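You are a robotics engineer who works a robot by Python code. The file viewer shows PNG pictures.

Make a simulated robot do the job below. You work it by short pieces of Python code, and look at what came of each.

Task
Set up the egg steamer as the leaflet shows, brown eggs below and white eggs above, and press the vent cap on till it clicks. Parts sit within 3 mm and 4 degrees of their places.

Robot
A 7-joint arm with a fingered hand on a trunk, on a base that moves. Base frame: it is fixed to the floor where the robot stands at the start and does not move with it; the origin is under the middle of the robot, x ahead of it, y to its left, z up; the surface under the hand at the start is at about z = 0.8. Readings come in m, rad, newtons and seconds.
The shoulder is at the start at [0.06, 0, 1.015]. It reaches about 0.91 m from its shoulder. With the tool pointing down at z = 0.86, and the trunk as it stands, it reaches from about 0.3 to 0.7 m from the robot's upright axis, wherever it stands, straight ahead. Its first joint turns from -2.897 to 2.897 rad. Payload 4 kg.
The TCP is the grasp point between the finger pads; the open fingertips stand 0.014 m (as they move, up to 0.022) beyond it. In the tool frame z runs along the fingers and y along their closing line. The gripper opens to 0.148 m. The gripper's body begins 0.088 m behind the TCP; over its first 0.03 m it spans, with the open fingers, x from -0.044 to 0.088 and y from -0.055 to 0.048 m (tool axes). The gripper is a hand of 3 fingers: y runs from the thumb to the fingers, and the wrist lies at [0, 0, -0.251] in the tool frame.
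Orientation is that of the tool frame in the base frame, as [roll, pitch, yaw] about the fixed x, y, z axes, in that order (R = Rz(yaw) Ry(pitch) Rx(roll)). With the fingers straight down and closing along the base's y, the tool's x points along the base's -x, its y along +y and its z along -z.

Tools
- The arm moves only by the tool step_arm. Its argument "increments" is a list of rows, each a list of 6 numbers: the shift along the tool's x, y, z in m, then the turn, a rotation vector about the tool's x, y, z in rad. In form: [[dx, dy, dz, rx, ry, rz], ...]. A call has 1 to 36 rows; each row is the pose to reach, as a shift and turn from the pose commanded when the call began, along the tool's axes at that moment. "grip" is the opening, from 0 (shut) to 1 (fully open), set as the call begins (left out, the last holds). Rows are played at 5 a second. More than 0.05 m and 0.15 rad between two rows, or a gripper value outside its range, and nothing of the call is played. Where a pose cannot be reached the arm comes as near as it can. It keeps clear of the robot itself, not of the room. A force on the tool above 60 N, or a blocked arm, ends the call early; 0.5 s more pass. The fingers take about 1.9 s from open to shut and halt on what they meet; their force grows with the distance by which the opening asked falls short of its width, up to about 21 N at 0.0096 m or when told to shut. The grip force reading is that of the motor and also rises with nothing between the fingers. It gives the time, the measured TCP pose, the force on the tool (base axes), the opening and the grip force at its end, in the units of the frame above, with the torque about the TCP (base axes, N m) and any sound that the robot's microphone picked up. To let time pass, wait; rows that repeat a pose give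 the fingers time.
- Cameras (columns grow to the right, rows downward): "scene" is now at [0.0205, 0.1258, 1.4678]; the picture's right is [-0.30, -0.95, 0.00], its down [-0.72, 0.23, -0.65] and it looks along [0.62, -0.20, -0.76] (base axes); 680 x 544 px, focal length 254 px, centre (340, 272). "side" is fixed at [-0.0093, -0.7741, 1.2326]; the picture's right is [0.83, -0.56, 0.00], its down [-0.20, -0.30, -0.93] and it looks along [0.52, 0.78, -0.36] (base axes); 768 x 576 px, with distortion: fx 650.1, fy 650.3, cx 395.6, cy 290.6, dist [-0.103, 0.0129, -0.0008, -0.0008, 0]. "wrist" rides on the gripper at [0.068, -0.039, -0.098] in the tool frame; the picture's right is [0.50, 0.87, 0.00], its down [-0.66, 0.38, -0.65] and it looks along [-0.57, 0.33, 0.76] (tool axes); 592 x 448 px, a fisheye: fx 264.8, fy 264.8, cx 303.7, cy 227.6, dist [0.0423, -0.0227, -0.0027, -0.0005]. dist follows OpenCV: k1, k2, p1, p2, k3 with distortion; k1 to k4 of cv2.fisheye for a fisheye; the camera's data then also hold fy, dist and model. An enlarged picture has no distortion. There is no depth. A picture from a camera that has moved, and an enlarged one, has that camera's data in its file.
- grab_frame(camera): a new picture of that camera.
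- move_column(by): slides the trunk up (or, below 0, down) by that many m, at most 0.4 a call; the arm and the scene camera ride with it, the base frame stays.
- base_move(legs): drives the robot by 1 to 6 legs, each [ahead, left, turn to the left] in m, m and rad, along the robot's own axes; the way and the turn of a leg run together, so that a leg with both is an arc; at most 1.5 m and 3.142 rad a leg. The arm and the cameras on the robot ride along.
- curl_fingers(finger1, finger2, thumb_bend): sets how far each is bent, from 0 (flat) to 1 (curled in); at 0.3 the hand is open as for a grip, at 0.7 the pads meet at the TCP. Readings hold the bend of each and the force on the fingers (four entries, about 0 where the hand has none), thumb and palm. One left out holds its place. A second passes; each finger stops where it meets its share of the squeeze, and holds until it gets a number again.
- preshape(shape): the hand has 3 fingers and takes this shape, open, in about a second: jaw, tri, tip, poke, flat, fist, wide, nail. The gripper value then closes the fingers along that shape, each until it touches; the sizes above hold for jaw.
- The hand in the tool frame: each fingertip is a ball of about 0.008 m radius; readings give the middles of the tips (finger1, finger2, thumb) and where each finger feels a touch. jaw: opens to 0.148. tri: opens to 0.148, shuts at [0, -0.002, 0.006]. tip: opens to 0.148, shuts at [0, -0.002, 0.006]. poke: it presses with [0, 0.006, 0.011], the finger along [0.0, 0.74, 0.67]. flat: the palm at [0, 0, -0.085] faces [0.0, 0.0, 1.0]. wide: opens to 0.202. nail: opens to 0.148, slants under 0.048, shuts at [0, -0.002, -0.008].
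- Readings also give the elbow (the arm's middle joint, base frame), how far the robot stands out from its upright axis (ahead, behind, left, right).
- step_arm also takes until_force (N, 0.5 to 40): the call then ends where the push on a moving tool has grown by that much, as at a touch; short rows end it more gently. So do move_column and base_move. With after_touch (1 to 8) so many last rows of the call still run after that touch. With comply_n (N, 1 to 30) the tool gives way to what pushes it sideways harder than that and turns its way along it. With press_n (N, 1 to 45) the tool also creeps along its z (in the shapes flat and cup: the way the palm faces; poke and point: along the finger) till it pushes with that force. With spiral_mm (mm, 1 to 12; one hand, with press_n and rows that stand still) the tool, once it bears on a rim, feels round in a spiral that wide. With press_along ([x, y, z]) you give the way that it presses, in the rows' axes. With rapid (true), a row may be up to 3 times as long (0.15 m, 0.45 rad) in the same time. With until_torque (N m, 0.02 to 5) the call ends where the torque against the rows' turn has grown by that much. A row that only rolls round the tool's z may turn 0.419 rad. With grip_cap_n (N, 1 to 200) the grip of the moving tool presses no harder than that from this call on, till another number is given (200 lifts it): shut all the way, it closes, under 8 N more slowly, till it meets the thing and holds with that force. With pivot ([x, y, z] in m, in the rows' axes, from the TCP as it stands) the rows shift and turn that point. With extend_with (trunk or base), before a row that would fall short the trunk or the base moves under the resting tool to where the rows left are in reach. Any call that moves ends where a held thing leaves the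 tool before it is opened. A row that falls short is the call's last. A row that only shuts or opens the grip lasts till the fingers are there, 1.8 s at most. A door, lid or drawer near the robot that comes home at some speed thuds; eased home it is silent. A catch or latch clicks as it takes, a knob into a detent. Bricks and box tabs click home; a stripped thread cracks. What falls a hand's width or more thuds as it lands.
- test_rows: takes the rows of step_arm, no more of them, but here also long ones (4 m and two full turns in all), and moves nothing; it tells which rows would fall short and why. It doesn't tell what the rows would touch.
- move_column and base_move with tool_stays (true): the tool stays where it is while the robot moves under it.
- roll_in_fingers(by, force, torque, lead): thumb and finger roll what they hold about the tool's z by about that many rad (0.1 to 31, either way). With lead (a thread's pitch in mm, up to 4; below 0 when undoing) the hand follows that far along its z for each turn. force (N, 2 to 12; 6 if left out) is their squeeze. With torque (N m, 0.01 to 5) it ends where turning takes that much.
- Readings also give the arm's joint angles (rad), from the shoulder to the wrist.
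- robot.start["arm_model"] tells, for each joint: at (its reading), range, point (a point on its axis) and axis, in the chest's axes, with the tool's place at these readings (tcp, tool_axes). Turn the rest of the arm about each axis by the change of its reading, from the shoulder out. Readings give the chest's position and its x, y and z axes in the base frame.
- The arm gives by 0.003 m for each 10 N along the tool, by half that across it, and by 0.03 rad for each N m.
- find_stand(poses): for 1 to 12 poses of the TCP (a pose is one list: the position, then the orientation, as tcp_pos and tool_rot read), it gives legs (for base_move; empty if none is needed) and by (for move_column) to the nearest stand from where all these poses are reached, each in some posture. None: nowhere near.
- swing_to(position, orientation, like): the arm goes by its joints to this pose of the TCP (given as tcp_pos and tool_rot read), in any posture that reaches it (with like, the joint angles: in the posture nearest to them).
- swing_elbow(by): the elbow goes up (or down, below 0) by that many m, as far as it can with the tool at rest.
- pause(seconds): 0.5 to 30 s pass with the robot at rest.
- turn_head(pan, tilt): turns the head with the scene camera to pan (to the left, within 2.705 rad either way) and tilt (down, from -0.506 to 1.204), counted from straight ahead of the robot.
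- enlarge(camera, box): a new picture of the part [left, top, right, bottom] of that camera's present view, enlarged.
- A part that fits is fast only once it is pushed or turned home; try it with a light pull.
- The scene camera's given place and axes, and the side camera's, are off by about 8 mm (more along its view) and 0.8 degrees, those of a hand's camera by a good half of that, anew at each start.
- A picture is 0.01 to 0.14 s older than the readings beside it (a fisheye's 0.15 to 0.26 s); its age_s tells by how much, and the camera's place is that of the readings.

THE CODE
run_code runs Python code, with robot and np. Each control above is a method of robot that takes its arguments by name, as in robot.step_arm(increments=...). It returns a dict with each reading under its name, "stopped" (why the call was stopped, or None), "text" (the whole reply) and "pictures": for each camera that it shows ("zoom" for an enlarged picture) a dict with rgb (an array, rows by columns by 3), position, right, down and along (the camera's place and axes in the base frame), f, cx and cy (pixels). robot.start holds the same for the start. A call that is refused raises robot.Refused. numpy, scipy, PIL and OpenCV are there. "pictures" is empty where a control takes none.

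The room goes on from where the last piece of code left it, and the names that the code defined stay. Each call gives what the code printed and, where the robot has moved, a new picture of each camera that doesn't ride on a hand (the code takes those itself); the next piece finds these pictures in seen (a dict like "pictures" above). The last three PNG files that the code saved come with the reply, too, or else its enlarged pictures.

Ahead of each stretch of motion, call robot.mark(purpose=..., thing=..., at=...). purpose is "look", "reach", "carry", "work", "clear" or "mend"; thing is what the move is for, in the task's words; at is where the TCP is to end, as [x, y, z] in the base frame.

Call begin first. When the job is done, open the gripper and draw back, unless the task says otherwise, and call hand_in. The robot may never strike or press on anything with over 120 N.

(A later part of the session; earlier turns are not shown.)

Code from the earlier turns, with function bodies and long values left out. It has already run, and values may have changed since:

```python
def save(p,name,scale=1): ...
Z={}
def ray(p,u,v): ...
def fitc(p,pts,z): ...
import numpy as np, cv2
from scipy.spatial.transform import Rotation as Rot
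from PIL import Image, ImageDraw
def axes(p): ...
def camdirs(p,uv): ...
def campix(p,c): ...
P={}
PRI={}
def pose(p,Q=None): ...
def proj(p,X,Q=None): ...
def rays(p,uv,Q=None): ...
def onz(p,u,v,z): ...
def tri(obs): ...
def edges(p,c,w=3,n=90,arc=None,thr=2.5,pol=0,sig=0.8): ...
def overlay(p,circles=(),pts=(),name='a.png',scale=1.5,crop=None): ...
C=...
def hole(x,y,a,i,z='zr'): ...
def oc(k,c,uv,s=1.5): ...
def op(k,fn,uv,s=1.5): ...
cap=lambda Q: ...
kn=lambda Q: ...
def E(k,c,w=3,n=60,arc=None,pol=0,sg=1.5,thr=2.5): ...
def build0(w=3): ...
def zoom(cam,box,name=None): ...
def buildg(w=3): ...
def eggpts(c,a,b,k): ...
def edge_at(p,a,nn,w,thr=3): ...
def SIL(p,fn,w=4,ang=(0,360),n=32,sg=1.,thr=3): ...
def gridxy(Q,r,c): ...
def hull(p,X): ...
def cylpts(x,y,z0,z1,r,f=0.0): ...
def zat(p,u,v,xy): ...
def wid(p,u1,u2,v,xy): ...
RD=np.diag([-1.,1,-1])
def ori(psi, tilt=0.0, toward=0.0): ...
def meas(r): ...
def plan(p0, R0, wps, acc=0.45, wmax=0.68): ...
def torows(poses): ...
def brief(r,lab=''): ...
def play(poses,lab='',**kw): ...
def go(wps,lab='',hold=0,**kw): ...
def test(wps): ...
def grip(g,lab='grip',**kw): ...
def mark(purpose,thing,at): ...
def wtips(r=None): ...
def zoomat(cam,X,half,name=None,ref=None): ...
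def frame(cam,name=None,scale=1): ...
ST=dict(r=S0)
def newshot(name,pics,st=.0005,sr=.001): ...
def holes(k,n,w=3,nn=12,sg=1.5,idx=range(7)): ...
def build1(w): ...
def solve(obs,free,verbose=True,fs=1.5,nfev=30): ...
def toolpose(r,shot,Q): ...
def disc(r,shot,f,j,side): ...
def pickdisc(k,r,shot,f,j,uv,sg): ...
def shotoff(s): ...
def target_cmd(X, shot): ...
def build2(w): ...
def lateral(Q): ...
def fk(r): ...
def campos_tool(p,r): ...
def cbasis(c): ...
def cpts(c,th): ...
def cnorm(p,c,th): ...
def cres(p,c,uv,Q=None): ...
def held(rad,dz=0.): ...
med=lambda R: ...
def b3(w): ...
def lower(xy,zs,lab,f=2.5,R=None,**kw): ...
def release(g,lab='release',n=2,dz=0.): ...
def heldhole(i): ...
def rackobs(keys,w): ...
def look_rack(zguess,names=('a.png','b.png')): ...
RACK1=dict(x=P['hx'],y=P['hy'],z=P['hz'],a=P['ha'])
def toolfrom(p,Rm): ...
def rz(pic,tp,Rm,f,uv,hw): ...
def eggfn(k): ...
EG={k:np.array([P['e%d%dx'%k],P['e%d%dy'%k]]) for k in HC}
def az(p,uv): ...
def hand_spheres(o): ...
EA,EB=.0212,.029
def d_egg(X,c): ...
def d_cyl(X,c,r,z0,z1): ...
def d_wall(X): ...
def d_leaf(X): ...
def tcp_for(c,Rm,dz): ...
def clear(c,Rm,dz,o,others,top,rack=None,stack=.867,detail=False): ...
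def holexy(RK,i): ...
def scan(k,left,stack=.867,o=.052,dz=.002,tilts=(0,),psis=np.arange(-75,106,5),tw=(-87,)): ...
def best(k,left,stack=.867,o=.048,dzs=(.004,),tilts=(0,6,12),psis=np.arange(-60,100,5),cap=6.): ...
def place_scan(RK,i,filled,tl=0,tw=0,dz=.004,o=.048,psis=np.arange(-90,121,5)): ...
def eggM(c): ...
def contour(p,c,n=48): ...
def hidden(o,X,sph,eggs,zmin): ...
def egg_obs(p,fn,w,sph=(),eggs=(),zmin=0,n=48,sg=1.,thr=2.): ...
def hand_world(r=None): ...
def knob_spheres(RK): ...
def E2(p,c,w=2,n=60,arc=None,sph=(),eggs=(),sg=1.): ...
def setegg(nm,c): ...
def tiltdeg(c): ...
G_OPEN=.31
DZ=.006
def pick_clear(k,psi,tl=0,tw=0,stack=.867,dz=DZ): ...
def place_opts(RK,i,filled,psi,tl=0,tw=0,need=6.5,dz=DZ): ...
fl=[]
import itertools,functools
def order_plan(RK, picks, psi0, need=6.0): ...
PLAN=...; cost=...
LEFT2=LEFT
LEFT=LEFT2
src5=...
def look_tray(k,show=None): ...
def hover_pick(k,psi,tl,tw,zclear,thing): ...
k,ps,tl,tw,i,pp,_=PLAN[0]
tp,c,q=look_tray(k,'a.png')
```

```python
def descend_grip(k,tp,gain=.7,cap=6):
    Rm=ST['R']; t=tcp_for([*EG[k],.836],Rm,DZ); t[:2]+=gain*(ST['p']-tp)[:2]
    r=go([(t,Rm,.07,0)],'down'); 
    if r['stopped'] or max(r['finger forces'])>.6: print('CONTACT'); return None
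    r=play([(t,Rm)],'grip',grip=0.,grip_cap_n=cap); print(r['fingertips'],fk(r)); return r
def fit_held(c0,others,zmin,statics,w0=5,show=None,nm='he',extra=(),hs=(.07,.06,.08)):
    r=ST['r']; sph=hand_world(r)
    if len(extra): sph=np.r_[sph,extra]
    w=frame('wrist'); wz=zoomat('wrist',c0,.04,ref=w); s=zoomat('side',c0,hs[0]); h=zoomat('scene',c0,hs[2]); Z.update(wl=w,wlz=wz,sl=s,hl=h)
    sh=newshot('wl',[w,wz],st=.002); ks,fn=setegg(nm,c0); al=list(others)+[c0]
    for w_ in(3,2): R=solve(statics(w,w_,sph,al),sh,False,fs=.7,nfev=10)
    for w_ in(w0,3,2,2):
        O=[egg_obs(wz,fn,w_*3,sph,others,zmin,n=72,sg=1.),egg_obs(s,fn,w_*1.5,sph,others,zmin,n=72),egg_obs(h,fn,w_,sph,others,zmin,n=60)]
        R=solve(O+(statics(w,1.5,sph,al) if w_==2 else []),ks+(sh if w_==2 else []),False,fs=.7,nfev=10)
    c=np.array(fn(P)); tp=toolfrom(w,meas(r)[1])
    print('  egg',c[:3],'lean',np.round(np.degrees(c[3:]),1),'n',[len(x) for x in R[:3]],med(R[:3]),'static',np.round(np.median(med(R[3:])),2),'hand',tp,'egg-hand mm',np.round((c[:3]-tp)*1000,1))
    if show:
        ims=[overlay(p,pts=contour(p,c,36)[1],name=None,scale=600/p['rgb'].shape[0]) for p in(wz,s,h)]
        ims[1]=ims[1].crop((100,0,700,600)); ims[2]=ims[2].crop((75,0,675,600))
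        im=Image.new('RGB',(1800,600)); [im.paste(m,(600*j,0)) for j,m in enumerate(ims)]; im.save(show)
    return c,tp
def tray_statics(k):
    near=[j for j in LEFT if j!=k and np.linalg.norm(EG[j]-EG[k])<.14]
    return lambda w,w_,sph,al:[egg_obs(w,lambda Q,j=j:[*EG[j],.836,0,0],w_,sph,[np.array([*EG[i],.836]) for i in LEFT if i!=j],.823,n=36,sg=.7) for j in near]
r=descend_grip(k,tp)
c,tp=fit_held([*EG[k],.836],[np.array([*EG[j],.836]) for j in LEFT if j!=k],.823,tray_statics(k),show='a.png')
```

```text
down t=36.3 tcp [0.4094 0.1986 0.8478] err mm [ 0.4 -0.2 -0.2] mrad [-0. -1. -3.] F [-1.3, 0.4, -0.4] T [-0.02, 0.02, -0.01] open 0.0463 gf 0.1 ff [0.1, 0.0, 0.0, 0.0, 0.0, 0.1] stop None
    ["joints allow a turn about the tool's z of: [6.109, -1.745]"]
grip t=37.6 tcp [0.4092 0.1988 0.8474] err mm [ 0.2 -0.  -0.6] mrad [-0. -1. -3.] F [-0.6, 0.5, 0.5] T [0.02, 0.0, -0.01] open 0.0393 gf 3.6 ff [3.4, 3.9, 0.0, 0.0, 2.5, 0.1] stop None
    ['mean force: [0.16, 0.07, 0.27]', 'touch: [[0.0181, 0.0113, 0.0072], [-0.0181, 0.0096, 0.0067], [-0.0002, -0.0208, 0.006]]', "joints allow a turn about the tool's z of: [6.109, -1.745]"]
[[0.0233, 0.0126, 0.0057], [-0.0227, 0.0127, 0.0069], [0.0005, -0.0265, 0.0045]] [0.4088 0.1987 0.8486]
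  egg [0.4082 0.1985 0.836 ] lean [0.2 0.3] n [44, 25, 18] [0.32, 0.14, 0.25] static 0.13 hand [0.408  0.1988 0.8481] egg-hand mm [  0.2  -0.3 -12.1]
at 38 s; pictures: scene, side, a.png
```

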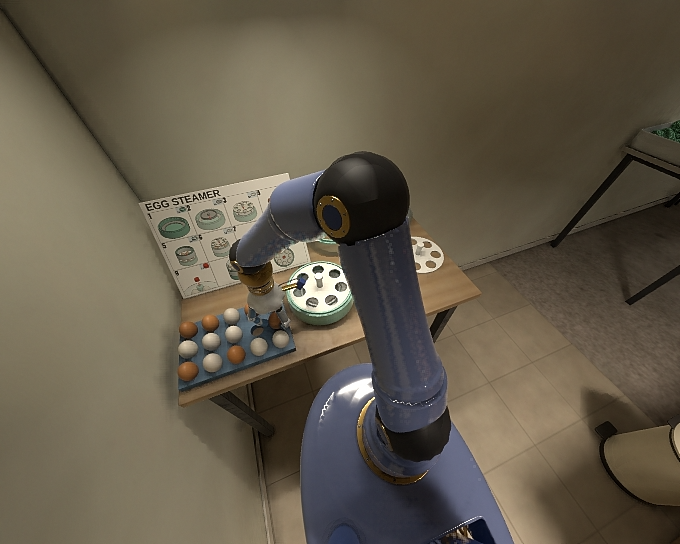

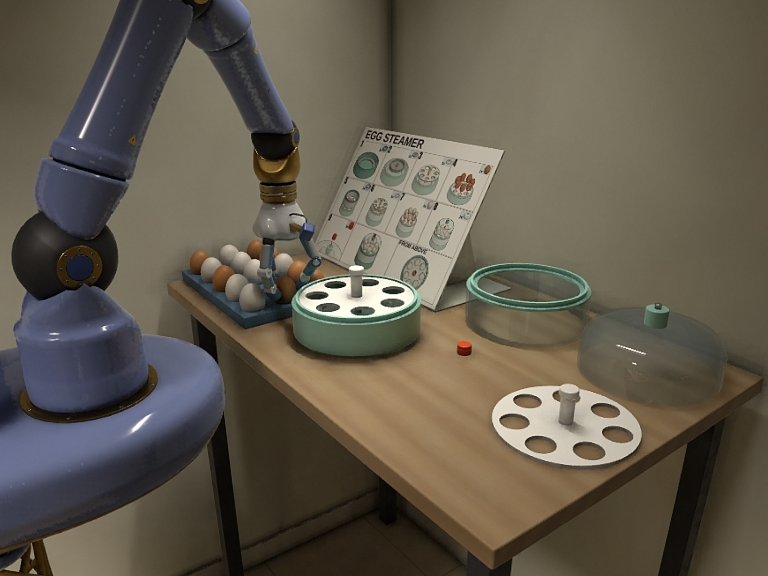

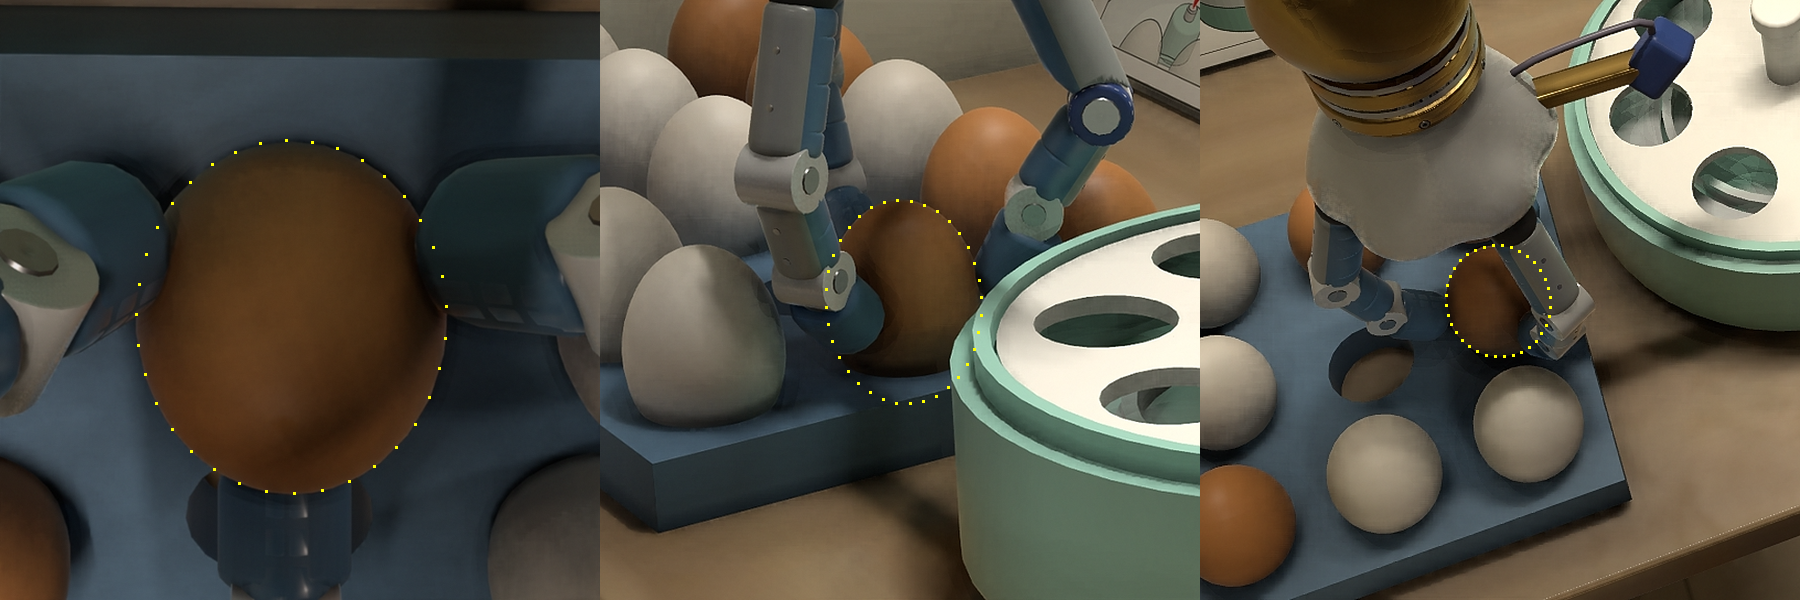

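```python
SEAT=.0146
def rack_statics(RK,filled,i,lip='lipo'):
    def f(w,w_,sph,al):
        L=[E2(w,lambda Q,j=j:(*holexy(RK,j),RK['z'],P['rh']),w_,24,sph=sph,eggs=al,sg=.7) for j in range(7) if j not in filled and j!=i]
        zl=RK['z']+.003; cx,cy=RK.get('lx',P['bx']),RK.get('ly',P['by'])
        L+=[E2(w,lambda Q:(cx,cy,zl,P['rlo']),w_,90,sph=sph,eggs=al,sg=.7),E2(w,lambda Q:(cx,cy,zl,P['rli']),min(w_,2),90,sph=sph,eggs=al,sg=.7)]
        L+=[egg_obs(w,lambda Q,j=j:list(filled[j]),w_,sph,[e for e in al if np.linalg.norm(np.array(e[:3])-filled[j][:3])>.01],RK['z']+.002,n=36,sg=.7) for j in filled]
        return L
    return f
def carry_egg(k,RK,i,pp,c,thing,up=.007):
    Rp=ST['R']; p0=ST['p'].copy(); psi0=np.degrees(np.arctan2(*( (Rp@RD)[[1,0],0] )))
    cur=CUR['psi']; Rz=Rot.from_euler('z',pp-cur,degrees=True).as_matrix(); Rm=Rz@Rp
    goal=np.array([*holexy(RK,i),RK['z']+SEAT]); off=Rz@(np.array(c[:3])-CUR['tp'])
    t=goal-off+BIAS; mark('carry',thing,t); zt=RK['z']+.0465+.010+EB-off[2]
    w=[([p0[0],p0[1],zt+.004],Rp,.14,max(.02,zt-.925)),([t[0],t[1],zt+.004],Rm,.22,.018),(t+[0,0,up],Rm,.085,0)]
    r=go(w,'carry',hold=2); LEFT.discard(k); return r,goal
def look_held(RK,filled,i,goal,up,show=None,w0=5):
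    return fit_held(goal+[0,0,up],[np.array(v[:3]) for v in filled.values()],RK['z']+.002,rack_statics(RK,filled,i),w0=w0,show=show,extra=knob_spheres(RK))
BIAS=np.array([.0004,0,0]); CUR=dict(psi=ps,tp=tp); FILL1={}
r,goal=carry_egg(k,RACK1,i,pp,c,'brown egg'); print(fk(r))
c,tp=look_held(RACK1,FILL1,i,goal,.007,'a.png'); print('to go mm',np.round((goal-c[:3])*1000,2))
overlay(Z['wl'],[(*holexy(RACK1,j),RACK1['z'],P['rh']) for j in range(7)]+[C['lipo'](P)],name='b.png',scale=2)
```

```text
carry t=41.1 tcp [ 0.5    -0.0006  0.8974] err mm [ 0.4 -0.5 -0.2] mrad [-2.  6.  0.] F [-0.7, -0.5, -0.9] T [-0.01, 0.01, -0.01] open 0.0383 gf 6.0 ff [4.3, 4.9, 0.0, 0.0, 4.2, 0.0] stop None
    ['mean force: [-0.1, -0.26, -1.0]', 'touch: [[0.0179, 0.011, 0.007], [-0.0174, 0.0098, 0.007], [0.0, -0.0213, 0.0073]]', "joints allow a turn about the tool's z of: [5.934, -1.745]"]
[ 0.5004 -0.0009  0.8983]
  egg [ 0.4989 -0.0012  0.885 ] lean [0.9 2. ] n [53, 36, 22] [0.46, 0.46, 0.49] static 0.19 hand [ 0.4988 -0.0007  0.898 ] egg-hand mm [  0.1  -0.5 -13.1]
to go mm [ 0.24  0.76 -6.47]
at 41 s; pictures: scene, side, a.png, b.png
```

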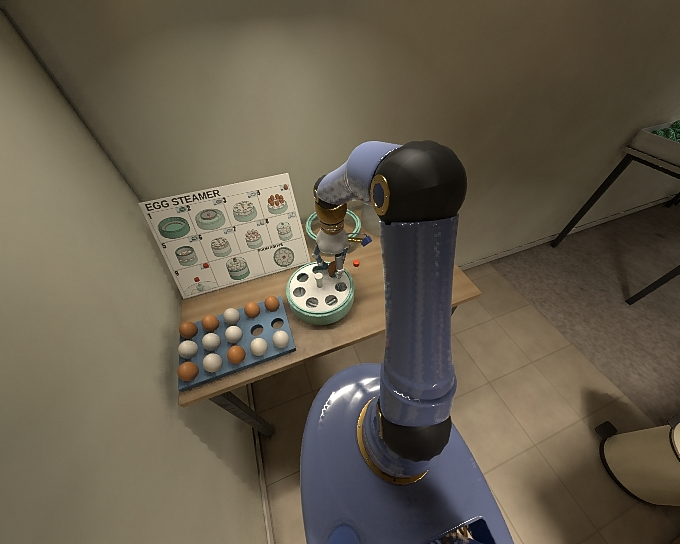

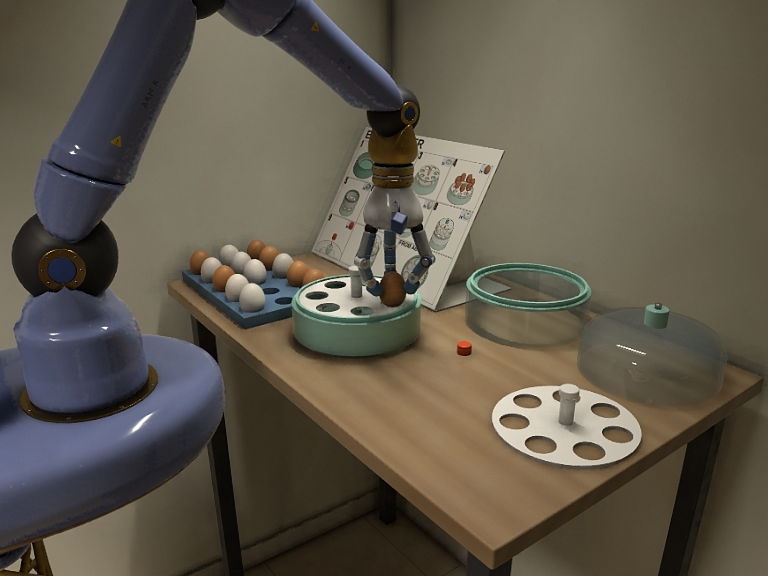

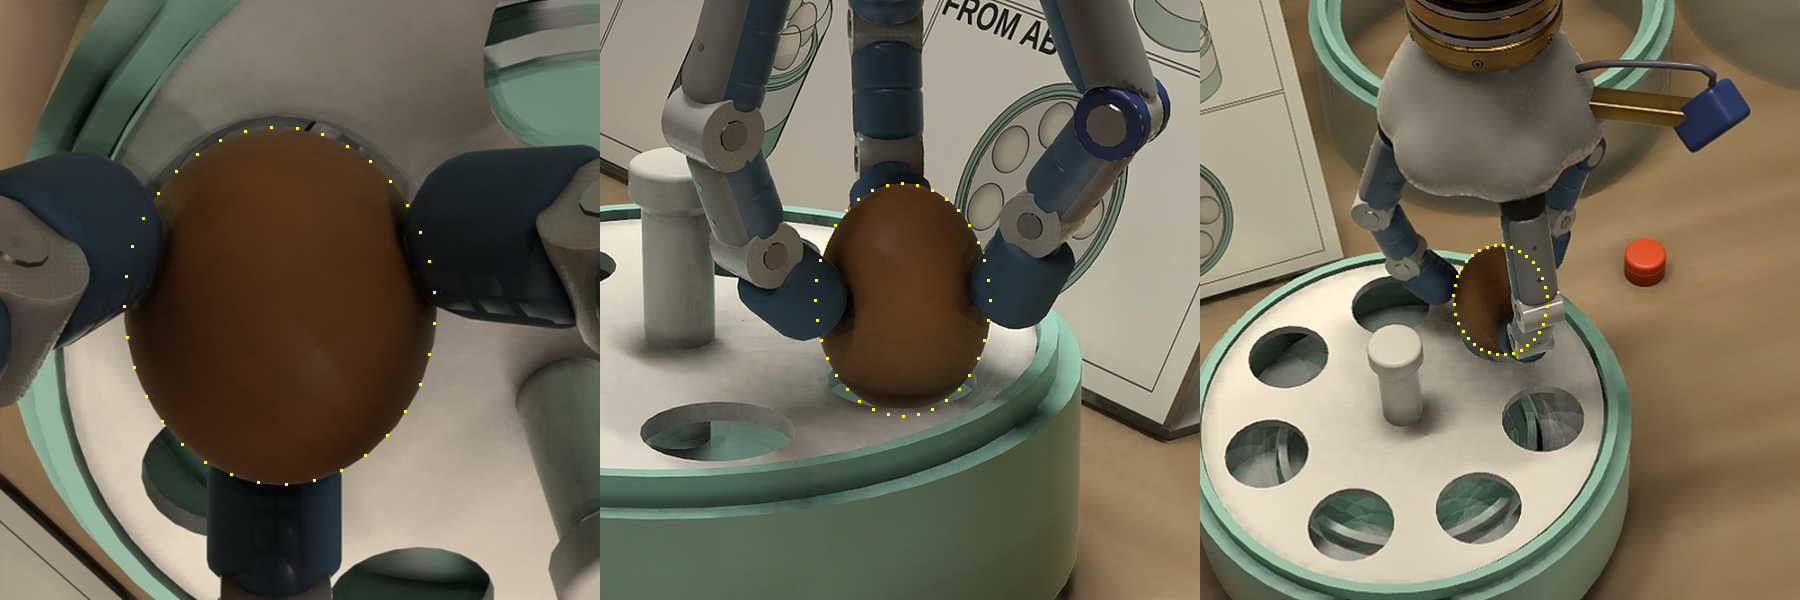

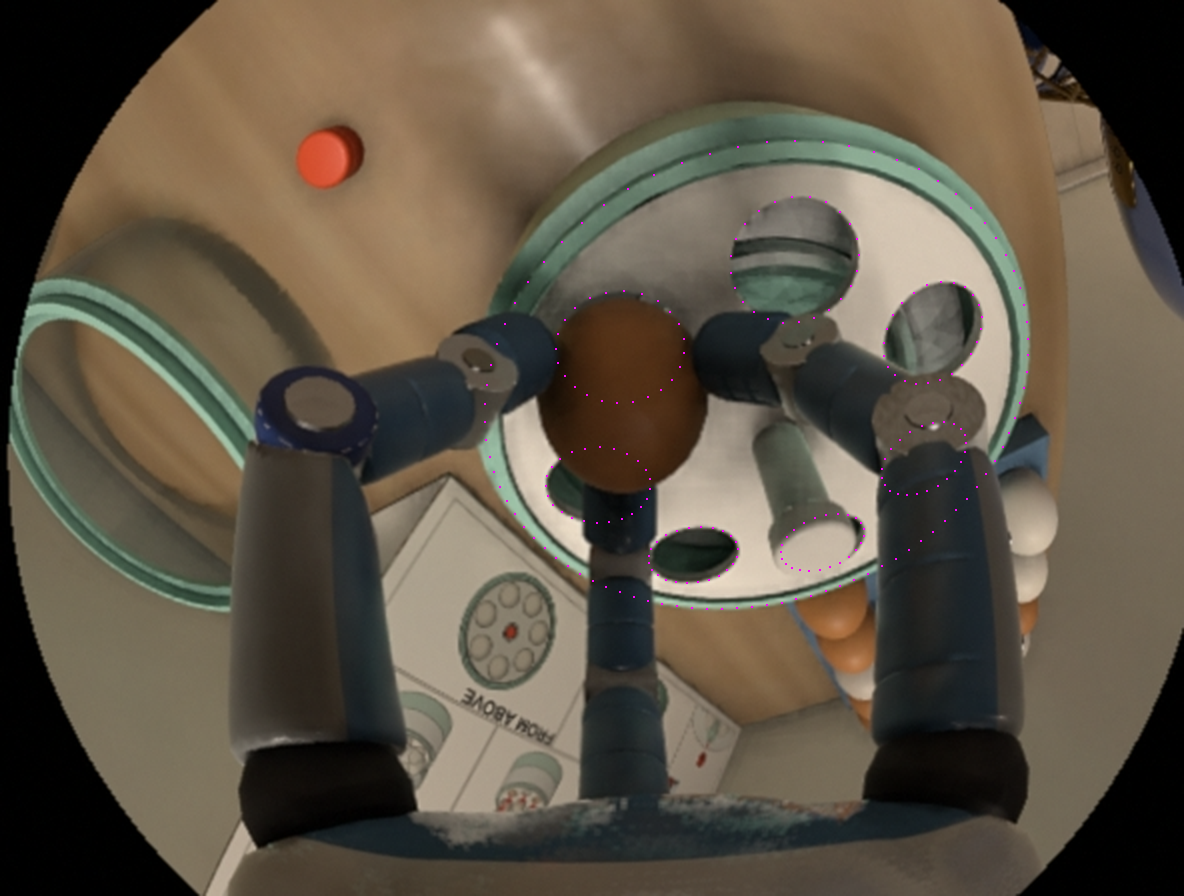

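```python
def seat_egg(c,tp,goal,gain=.8,f=1.5,extra=.003,lgain=1.):
    n=np.array([c[3],c[4],1.]); n/=np.linalg.norm(n); rv=np.cross(n,[0,0,1.])*lgain
    if tiltdeg(c)<.7: rv*=0
    Rc=Rot.from_rotvec(rv).as_matrix(); off=np.array(c[:3])-tp; d=goal-np.array(c[:3]); d[:2]*=gain
    t=ST['p']+d+off-Rc@off; Rm=Rc@ST['R']; h=-d[2]
    hs=[h*.7,h*.4,h*.18,0,-extra/2,-extra]
    ps=[(t+[0,0,z],Rm) for z in hs]
    r=play(ps,'seat',until_force=f)
    if r['stopped']: ST['p']=np.array([t[0],t[1],fk(r)[2]-.0005])
    print(fk(r),'expected z',t[2]); return r
r=seat_egg(c,tp,goal)
c,tp=look_held(RACK1,FILL1,i,goal,0.,'a.png',w0=3); print('to go mm',np.round((goal-c[:3])*1000,2))
```

```text
seat t=43.2 tcp [0.5003 0.0009 0.8897] err mm [0. 0. 0.] mrad [-1. -0. -3.] F [0.9, 0.0, 0.2] T [0.01, 0.03, 0.03] open 0.0383 gf 6.0 ff [4.6, 5.1, 0.0, 0.0, 4.4, 0.0] stop stopped in row 6: the force on the tool changed by as much as was asked; the commanded pose now lies on the row's line, as far along as the tool got
    ['touch: [[0.018, 0.0093, 0.0065], [-0.0178, 0.0097, 0.0077], [-0.0002, -0.021, 0.0073]]', "joints allow a turn about the tool's z of: [5.934, -1.745]", "stopped in row 6: the force on the tool changed by as much as was asked; the commanded pose now lies on the row's line, as far along as the tool got"]
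[ 0.4999 -0.0002  0.8906] expected z 0.8911091997878584
  egg [0.4991 0.0001 0.8773] lean [-0.4 -0.7] n [39, 27, 18] [0.48, 0.45, 0.38] static 0.42 hand [0.4991 0.0001 0.8898] egg-hand mm [ -0.1   0.  -12.5]
to go mm [ 0.06 -0.58  1.18]
at 43 s; pictures: scene, side, a.png
```

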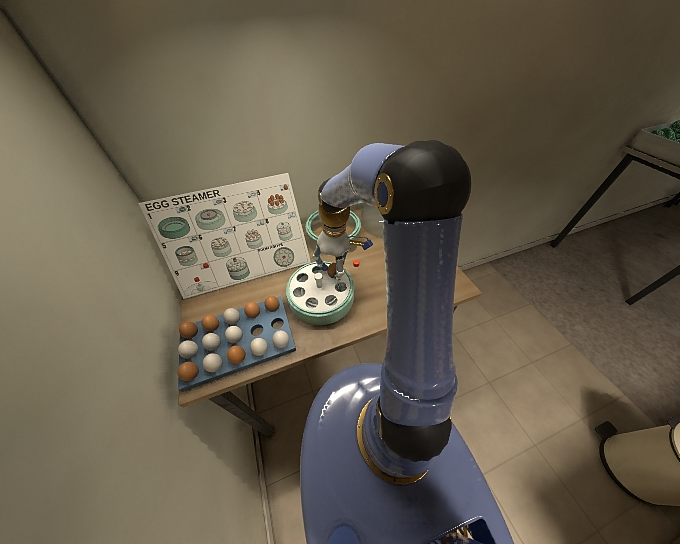

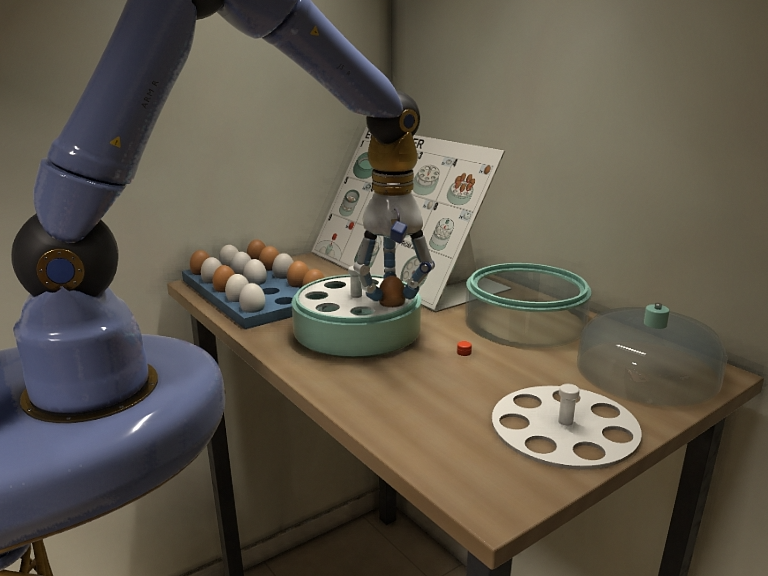

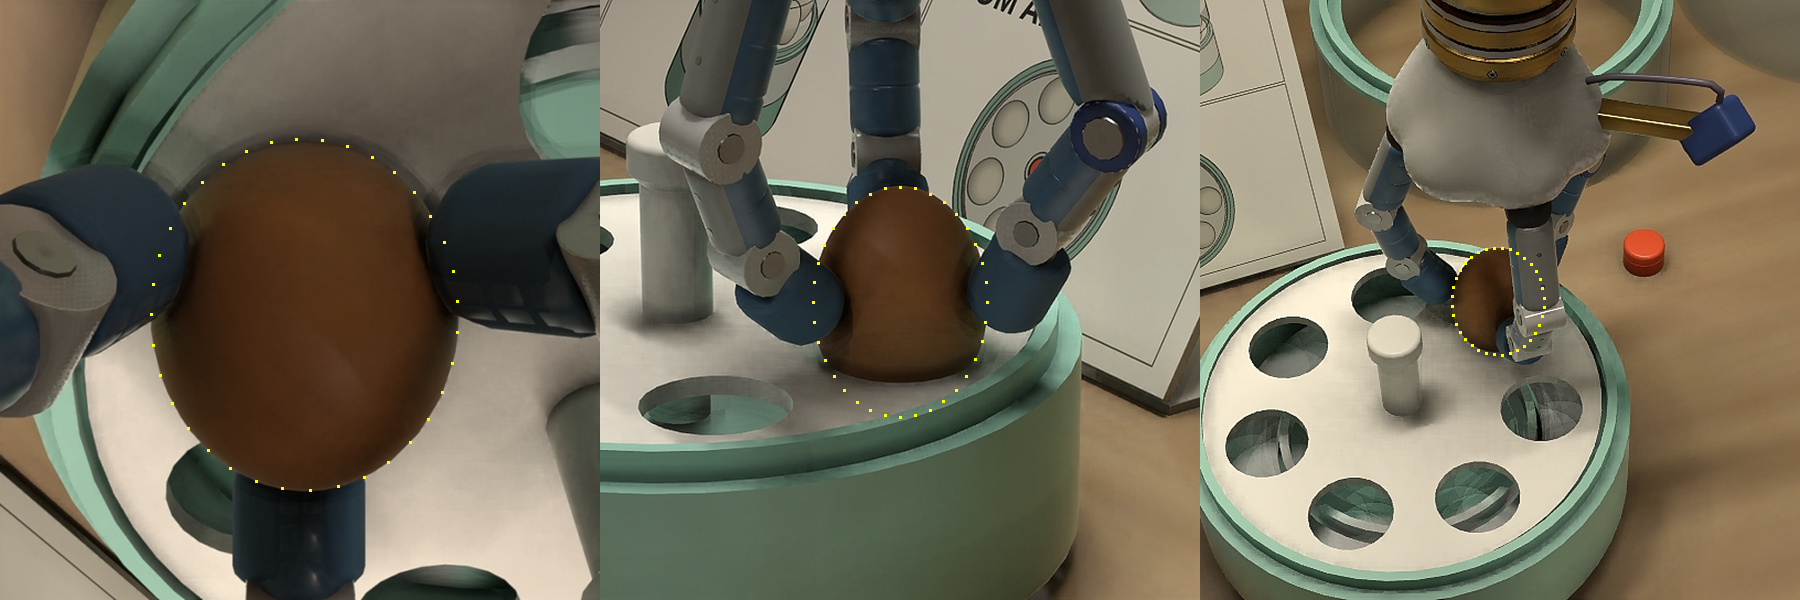

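```python
def check_rack(RK,filled,show=None,refit=True):
    sph=np.r_[hand_world(),knob_spheres(RK)]; ctr=[RK['x'],RK['y'],RK['z']+.015]
    s=zoomat('side',ctr,.11); h=zoomat('scene',ctr,.13); Z.update(sr=s,hr=h)
    P.update(hx=RK['x'],hy=RK['y'],hz=RK['z'],hsx=0.,hsy=0.,ha=RK['a']); al=[np.array(v[:3]) for v in filled.values()]
    fr=[j for j in range(7) if j not in filled]
    if refit and len(fr)>=2:
        for w_ in(3,2):
            R=solve([E2(p,C['h9%d'%j],w_,24,sph=sph,eggs=al) for j in fr for p in(s,h)],['hx','hy','ha'],False,fs=.7)
        print('  rack moved mm',np.round((np.array([P['hx']-RK['x'],P['hy']-RK['y']]))*1000,2),'deg',round(np.degrees(P['ha']-RK['a']),2),np.median(med(R)))
        RK.update(x=P['hx'],y=P['hy'],a=P['ha'])
    for j in filled:
        ks,fn=setegg('f%d'%j,filled[j]); oth=[np.array(v[:3]) for m,v in filled.items() if m!=j]
        for w_ in(4,2.5,2): R=solve([egg_obs(s,fn,w_*1.3,sph,oth,RK['z']+.004,n=90),egg_obs(h,fn,w_,sph,oth,RK['z']+.002,n=72),('f',None,lambda Q:(fn(Q)[2]-RK['z']-SEAT)*1000,[0],.4)],ks,False,fs=.7,nfev=10)
        c=np.array(fn(P)); filled[j]=c
        print('  hole',j,'off mm',np.round((c[:3]-[*holexy(RK,j),RK['z']+SEAT])*1000,1),'lean',np.round(np.degrees(c[3:]),1),[len(x) for x in R[:2]],med(R[:2]))
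    if show:
        ims=[overlay(p,[(*holexy(RK,j),RK['z'],P['rh']) for j in fr],pts=np.concatenate([contour(p,c,30)[1] for c in filled.values()]),name=None,scale=640/p['rgb'].shape[0]) for p in(s,h)]
        im=Image.new('RGB',(ims[0].width+ims[1].width,640)); im.paste(ims[0],(0,0)); im.paste(ims[1],(ims[0].width,0)); im.save(show)
def leave_egg(RK,filled,i,c,thing,g=G_OPEN):
    mark('clear',thing,[*ST['p'][:2],RK['z']+.075]); filled[i]=np.array(c); return release(g,n=1)
leave_egg(RACK1,FILL1,i,c,'brown egg')
k,ps,tl,tw,i,pp,_=PLAN[1]
r=hover_pick(k,ps,tl,tw,.930,'brown egg')
check_rack(RACK1,FILL1,'b.png')
tp,c,q=look_tray(k,'a.png')
```

```text
release t=44.4 tcp [0.5004 0.0009 0.8896] err mm [ 0.9  0.8 -0.5] mrad [-1. -0. -3.] F [-0.4, -0.8, 0.5] T [-0.02, 0.0, 0.0] open 0.0463 gf 0.0 ff [0.1, 0.0, 0.1, 0.1, 0.0, 0.1] stop None
    ['mean force: [0.04, -0.13, 0.1]', "joints allow a turn about the tool's z of: [5.934, -1.745]"]
hover (2, 3) t=47.4 tcp [0.4659 0.2613 0.8873] err mm [ 1.4  1.5 -0.7] mrad [-0. -3. -3.] F [0.7, -0.6, 0.0] T [0.01, -0.01, -0.02] open 0.0474 gf 0.1 ff [0.0, 0.0, 0.0, 0.0, 0.0, 0.0] stop None
    ['mean force: [0.3, 0.35, -0.11]', "joints allow a turn about the tool's z of: [5.411, -2.269]"]
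  rack moved mm [-0.27  0.67] deg 0.04 0.08
  hole 4 off mm [-2.3 -3.6  0. ] lean [2.8 3.6] [54, 0] [0.16]
  fit 0.18 hand by picture [0.4648 0.2598 0.8892] fk [0.4652 0.2604 0.8881] cmd [0.4645 0.2598 0.888 ]
  egg off mm [-0.1  0.  -0.2] lean [0.5 0.7] [35, 18, 15] [0.24, 0.16, 0.06]
at 47 s; pictures: scene, side, b.png, a.png
```

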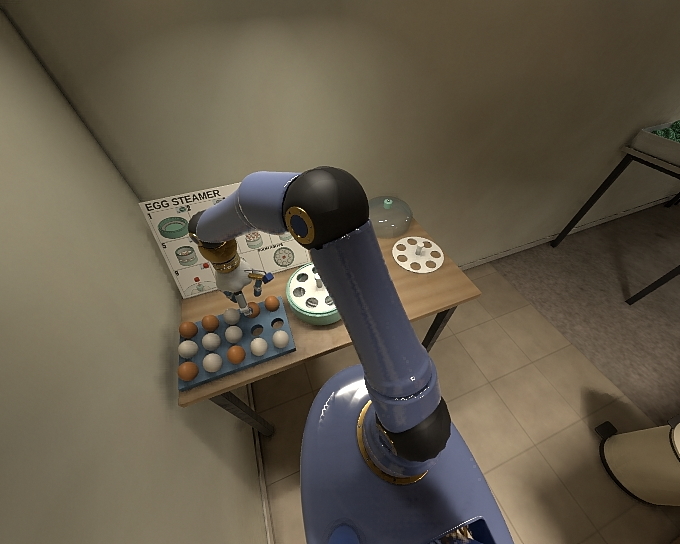

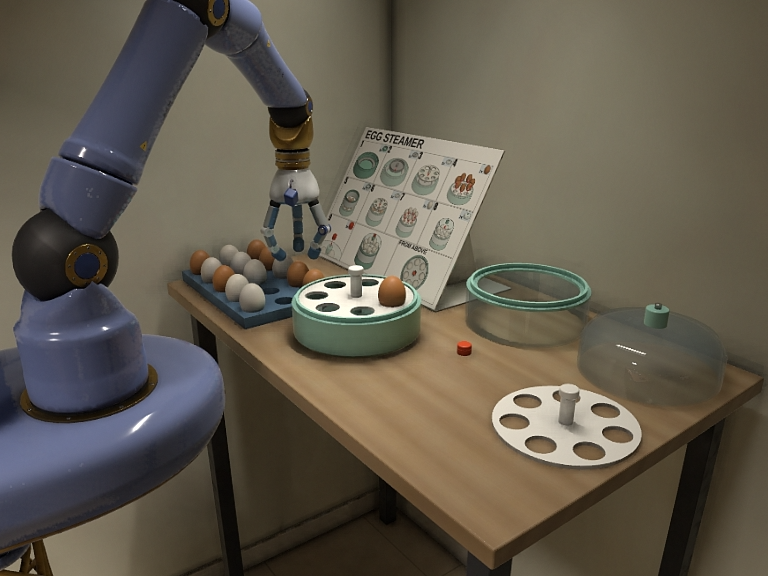

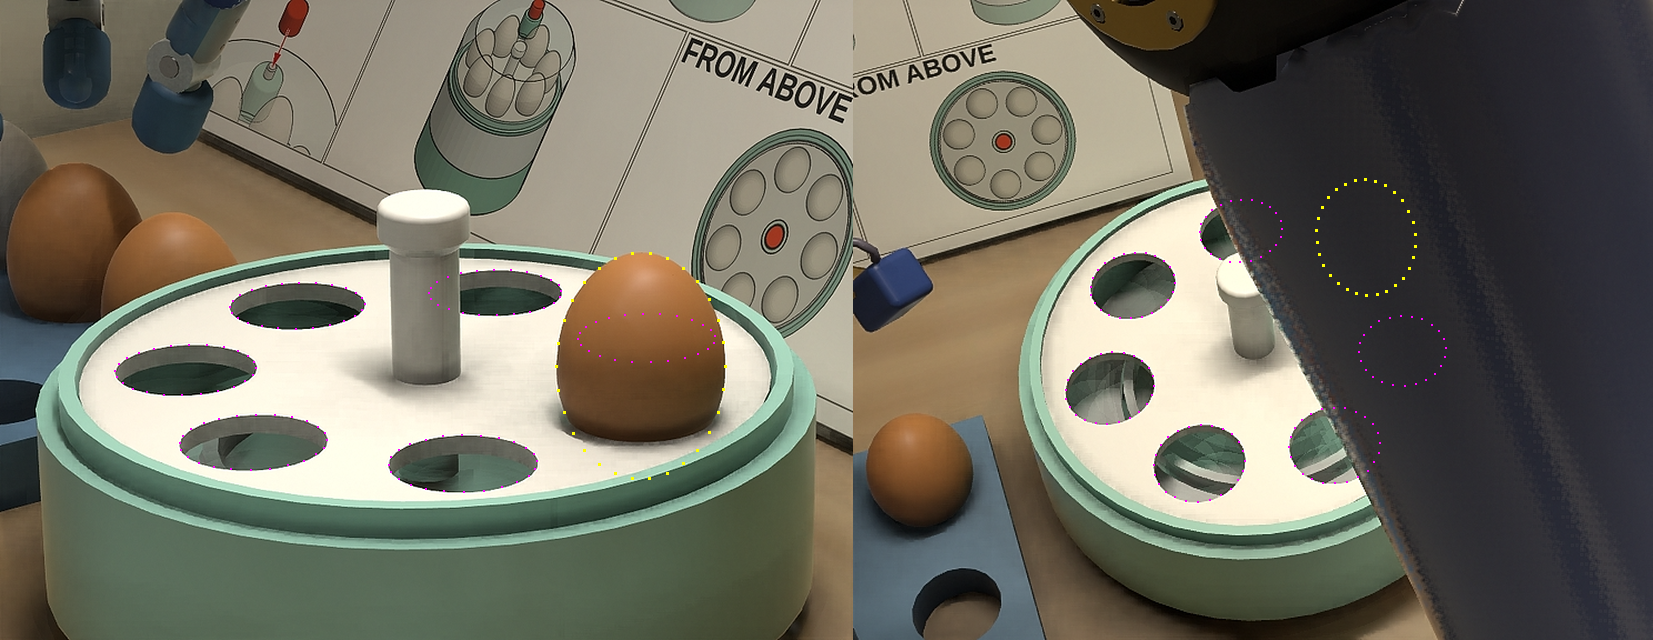

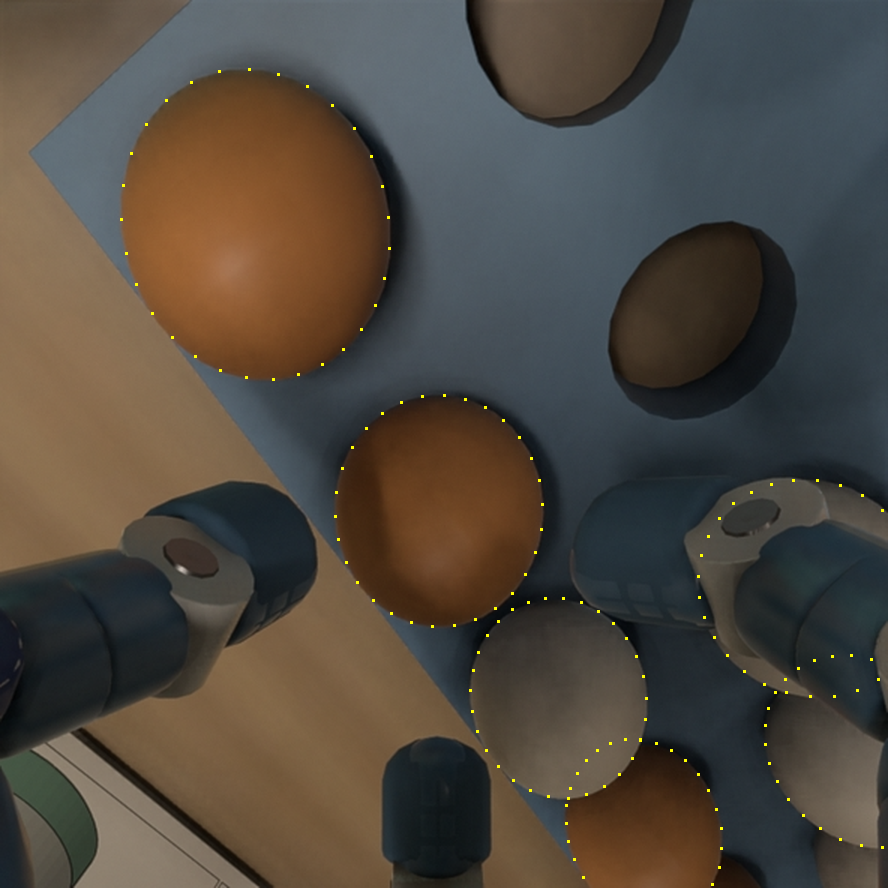

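```python
FILL1[4]=np.array([*holexy(RACK1,4),RACK1['z']+.014,0,0])
def fit_placed(RK,filled,held=None,pics=None):
    # lean of the eggs already set, from the present pictures
    sph=np.r_[hand_world(),knob_spheres(RK)]; out={}
    for j in filled:
        g=np.array([*holexy(RK,j),RK['z']+.014]); ks,fn=setegg('f%d'%j,[*g,filled[j][3],filled[j][4]])
        oth=[np.array(v[:3]) for m,v in filled.items() if m!=j]+([np.array(held[:3])] if held is not None else [])
        pl=pics or [(zoomat('side',g,.04),5),(zoomat('scene',g,.05),4),(Z['wl'],2)]
        for s_ in(1.3,.8,.6):
            R=solve([egg_obs(p,fn,max(1.5,w_*s_),sph,oth,RK['z']+.004,n=72,sg=.5 if p['cam']=='wrist' else 1.) for p,w_ in pl]+[('f',None,lambda Q:(np.array(fn(Q)[:3])-g)*1000,[0],.35)],ks,False,fs=.7,nfev=10)
        c=np.array(fn(P)); filled[j]=c
        print('  hole',j,'off mm',np.round((c[:3]-g)*1000,1),'lean',np.round(np.degrees(c[3:]),1),[len(x) for x in R[:-1]],med(R[:-1]))
def pick_and_carry(RK,filled,step,tp,thing,show='a.png'):
    k,ps,tl,tw,i,pp,_=step
    r=descend_grip(k,tp)
    if r is None or r['opening']<.033 or min(r['finger forces'][j] for j in(0,1,4))<1: print('GRIP?'); return None
    c,tp=fit_held([*EG[k],.836],[np.array([*EG[j],.836]) for j in LEFT if j!=k],.823,tray_statics(k),w0=3)
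    CUR.update(psi=ps,tp=tp); c[2]-=.0009
    r,goal=carry_egg(k,RK,i,pp,c,thing)
    if r['stopped'] or r['opening']<.033: print('LOST?'); return None
    c,tp=look_held(RK,filled,i,goal,.007,show); print('  to go mm',np.round((goal-c[:3])*1000,2))
    return c,tp,goal
SEAT=.014
res=pick_and_carry(RACK1,FILL1,PLAN[1],tp,'brown egg')
fit_placed(RACK1,FILL1,res[0])
```

```text
down t=48.7 tcp [0.4643 0.2599 0.8466] err mm [-0.   0.1 -1.4] mrad [-0. -3. -3.] F [0.6, -0.1, -0.4] T [0.02, 0.01, 0.0] open 0.0474 gf 0.0 ff [0.0, 0.0, 0.0, 0.1, 0.0, 0.1] stop None
    ["joints allow a turn about the tool's z of: [5.411, -2.269]"]
grip t=50.0 tcp [0.4645 0.2603 0.8468] err mm [ 0.2  0.5 -1.2] mrad [-0. -3. -3.] F [1.0, 0.7, 0.0] T [0.06, 0.01, 0.0] open 0.0404 gf 5.5 ff [3.0, 4.2, 0.0, 0.0, 2.6, 0.0] stop None
    ['mean force: [0.15, 0.42, 0.56]', 'touch: [[0.0179, 0.0102, 0.0061], [-0.0178, 0.011, 0.0061], [0.0006, -0.0209, 0.0064]]', "joints allow a turn about the tool's z of: [5.411, -2.269]"]
[[0.0234, 0.0135, 0.005], [-0.0229, 0.0146, 0.005], [0.0007, -0.0275, 0.0053]] [0.4653 0.2607 0.8481]
  egg [0.4645 0.2596 0.8362] lean [0.4 0.3] n [45, 28, 17] [0.29, 0.32, 0.12] static 0.16 hand [0.4636 0.2599 0.8475] egg-hand mm [  0.8  -0.3 -11.3]
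carry t=53.9 tcp [ 0.4452 -0.0025  0.8966] err mm [ 1.   0.2 -0.5] mrad [ 0. -2.  0.] F [0.0, 0.7, -0.2] T [0.0, -0.05, -0.01] open 0.039 gf 3.9 ff [2.6, 3.3, 0.0, 0.0, 2.6, 0.1] stop None
    ['mean force: [0.23, 0.45, -0.69]', 'touch: [[0.0178, 0.0084, 0.0067], [-0.0181, 0.0105, 0.0066], [0.0005, -0.021, 0.0066]]', "joints allow a turn about the tool's z of: [5.76, -2.094]"]
  egg [ 0.4445 -0.0039  0.8845] lean [2.1 1.5] n [54, 32, 27] [0.52, 0.38, 0.33] static 0.22 hand [ 0.4439 -0.0033  0.8971] egg-hand mm [  0.6  -0.5 -12.5]
  to go mm [-0.03  0.65 -6.66]
  hole 4 off mm [ 0.2 -0.1 -1.2] lean [1.9 1.3] [17, 3, 35] [0.13, 0.62, 0.13]
at 54 s; pictures: scene, side, a.png
```

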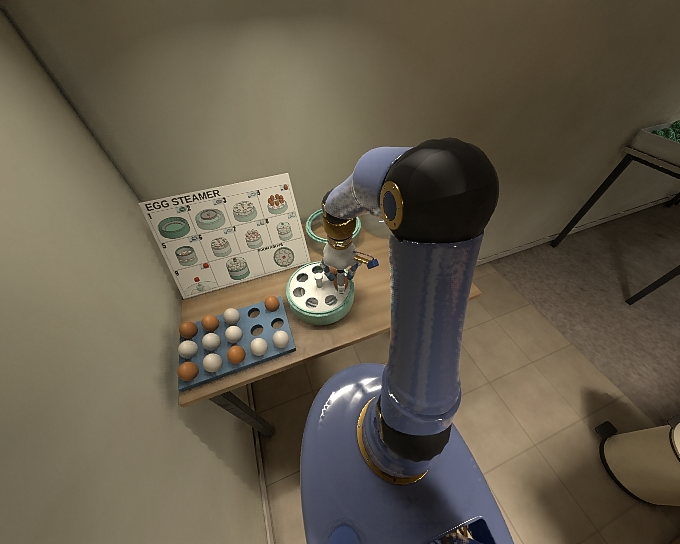

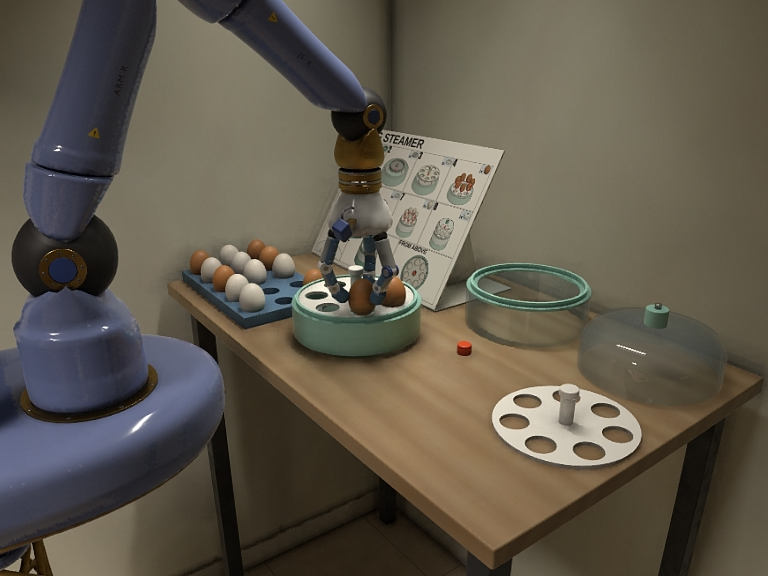

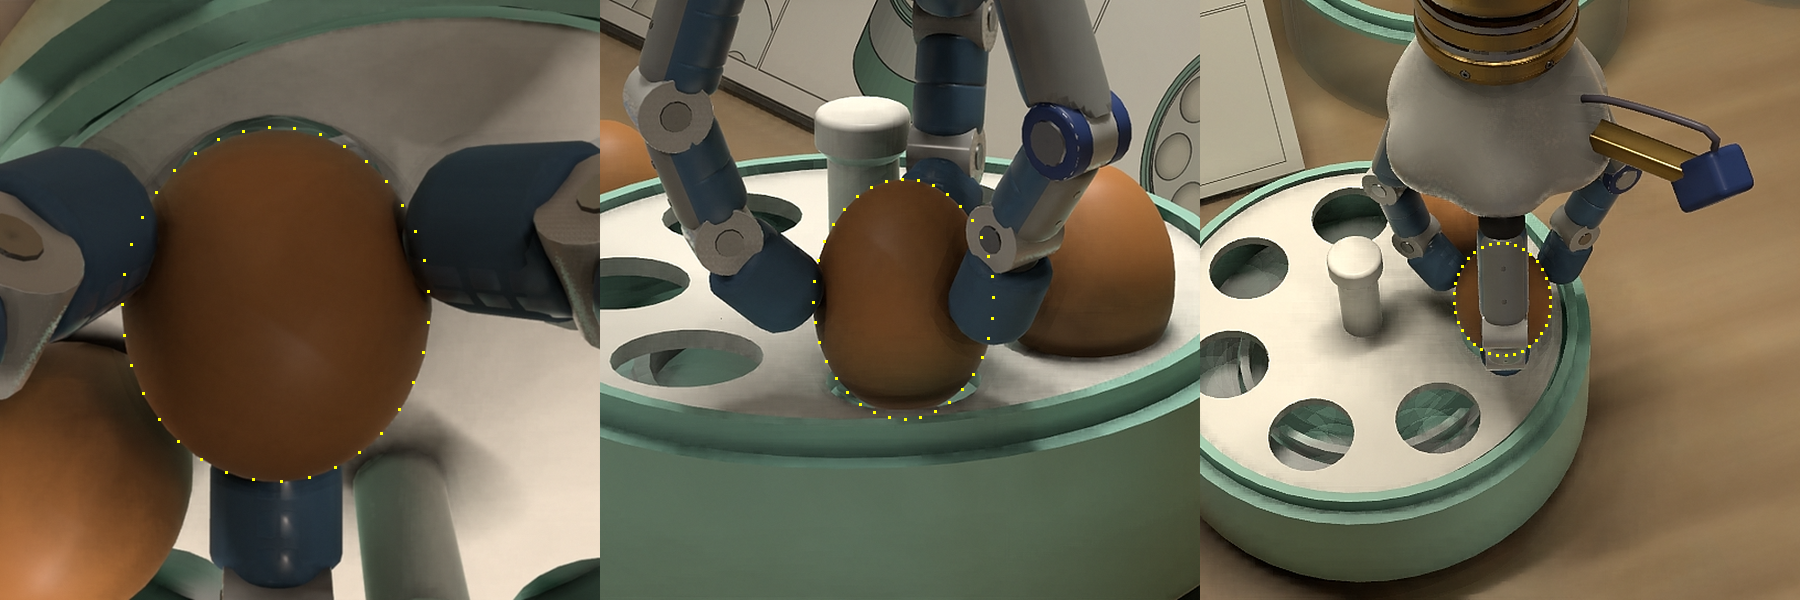

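```python
c,tp,goal=res
sph=np.r_[hand_world(),knob_spheres(RACK1)]; oth=[FILL1[4][:3]]
def eggM(c):
    n=np.array([c[3],c[4],1.]); n/=np.linalg.norm(n); a,b=(c[5],c[6]) if len(c)>5 else (EA,EB); return a*np.eye(3)+(b-a)*np.outer(n,n)
ks,fn=setegg('tt',c)
Ow=egg_obs(Z['wlz'],fn,4,sph,oth,.866,n=120);Os=egg_obs(Z['sl'],fn,3,sph,oth,.866,n=120);Oh=egg_obs(Z['hl'],fn,2,sph,oth,.866,n=90)
R=solve([Ow,Os,Oh],ks,fs=.7); print(np.round(R[0],1)); print(np.round(R[1],1)); print(np.round(R[2],1))
R=solve([Ow],ks,fs=.7); print(med(R))
ks,fn0=setegg('tt',c); P['tta']=EA;P['ttb']=EB; fn=lambda Q:fn0(Q)+[Q['tta'],Q['ttb']]
Ow=egg_obs(Z['wlz'],fn,4,sph,oth,.866,n=120);Os=egg_obs(Z['sl'],fn,3,sph,oth,.866,n=120);Oh=egg_obs(Z['hl'],fn,2,sph,oth,.866,n=90)
R=solve([Ow,Os,Oh],ks+['tta','ttb'],fs=.7); print(med(R))
overlay(Z['wlz'],pts=Ow[3],name='a.png',scale=1.6); overlay(Z['sl'],pts=Os[3],name='b.png',scale=1.6)
```

```text
ttx=0.4445(0.0)  tty=-0.0039(0.1)  ttz=0.8846(0.1)  ttu=0.0364(4.7)  ttv=0.0242(5.6)
[ 0.6  0.6  1.   0.3  3.5  0.  -0.5 -0.1 -0.3 -1.2 -1.2  1.6  4.1  3.6  2.1 -2.2 -2.6  0.2  0.2  1.5 -2.6 -2.5 -2.3  3.2 -2.2  0.1 -1.4 -0.9  1.2
  3.2 -1.5 -0.8  0.2 -1.5 -2.3 -1.7  0.7  0.3  0.2  1.1  1.4  0.9  0.1 -0.1  0.2  0.8  0.3  0.  -0.1  0.1  0.5  0.  -0.2  0.2 -0.2 -0.5 -0.5  0.1
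  0.1 -0.   0.3  0.3  0.2  0.4  0.2 -0.   0.   0.2  0.4  0.1  0.3  0.  -0.1 -0.9  0.8  0.5  0.4 -0.3 -0.7 -0.3 -0.1  0.5  0.5  0.7  0.5  0.6  1.
  1.2  1.8  1.1  0.9  1.2  1.7]
[ 0.6  0.7  0.6  0.3  0.2 -0.1 -0.4 -0.5 -0.4 -0.5 -0.2  0.2  0.3  0.4  0.8  1.2 -0.6 -0.3 -0.5 -0.4 -0.5 -0.5 -0.5 -0.3 -0.5 -0.3 -0.2 -0.1 -0.1
 -0.1 -0.  -0.5 -0.   0.2 -0.  -0.1 -0.2 -0.8 -0.5 -0.5 -0.7 -0.6 -0.8 -0.8 -0.7 -0.9 -0.8  0.5 -0.6 -0.3 -0.5 -0.3]
[-0.1 -0.1  0.   0.1  0.4 -1.  -0.2  0.2 -0.  -0.1 -0.1 -0.1 -0.2 -0.2  0.4 -0.2 -0.2 -0.1 -0.1  0.1  0.4  0.4  0.2  0.5  0.5  1.4  0.9  0.9  0.8
  1.   1.1  0.9  0.9  0.2  0.3 -1.1 -1.2 -1.3  1.  -1.  -0.8 -1.6]
ttx=0.4443(0.1)  tty=-0.0040(0.1)  ttz=0.8850(0.2)  ttu=0.0240(7.0)  ttv=-0.0002(7.1)
[0.38]
ttx=0.4445(0.1)  tty=-0.0039(0.1)  ttz=0.8847(0.1)  ttu=0.0383(7.4)  ttv=0.0300(8.1)  tta=0.0213(0.0)  ttb=0.0287(0.1)
[0.39, 0.33, 0.33]
at 54 s; pictures: a.png, b.png
```

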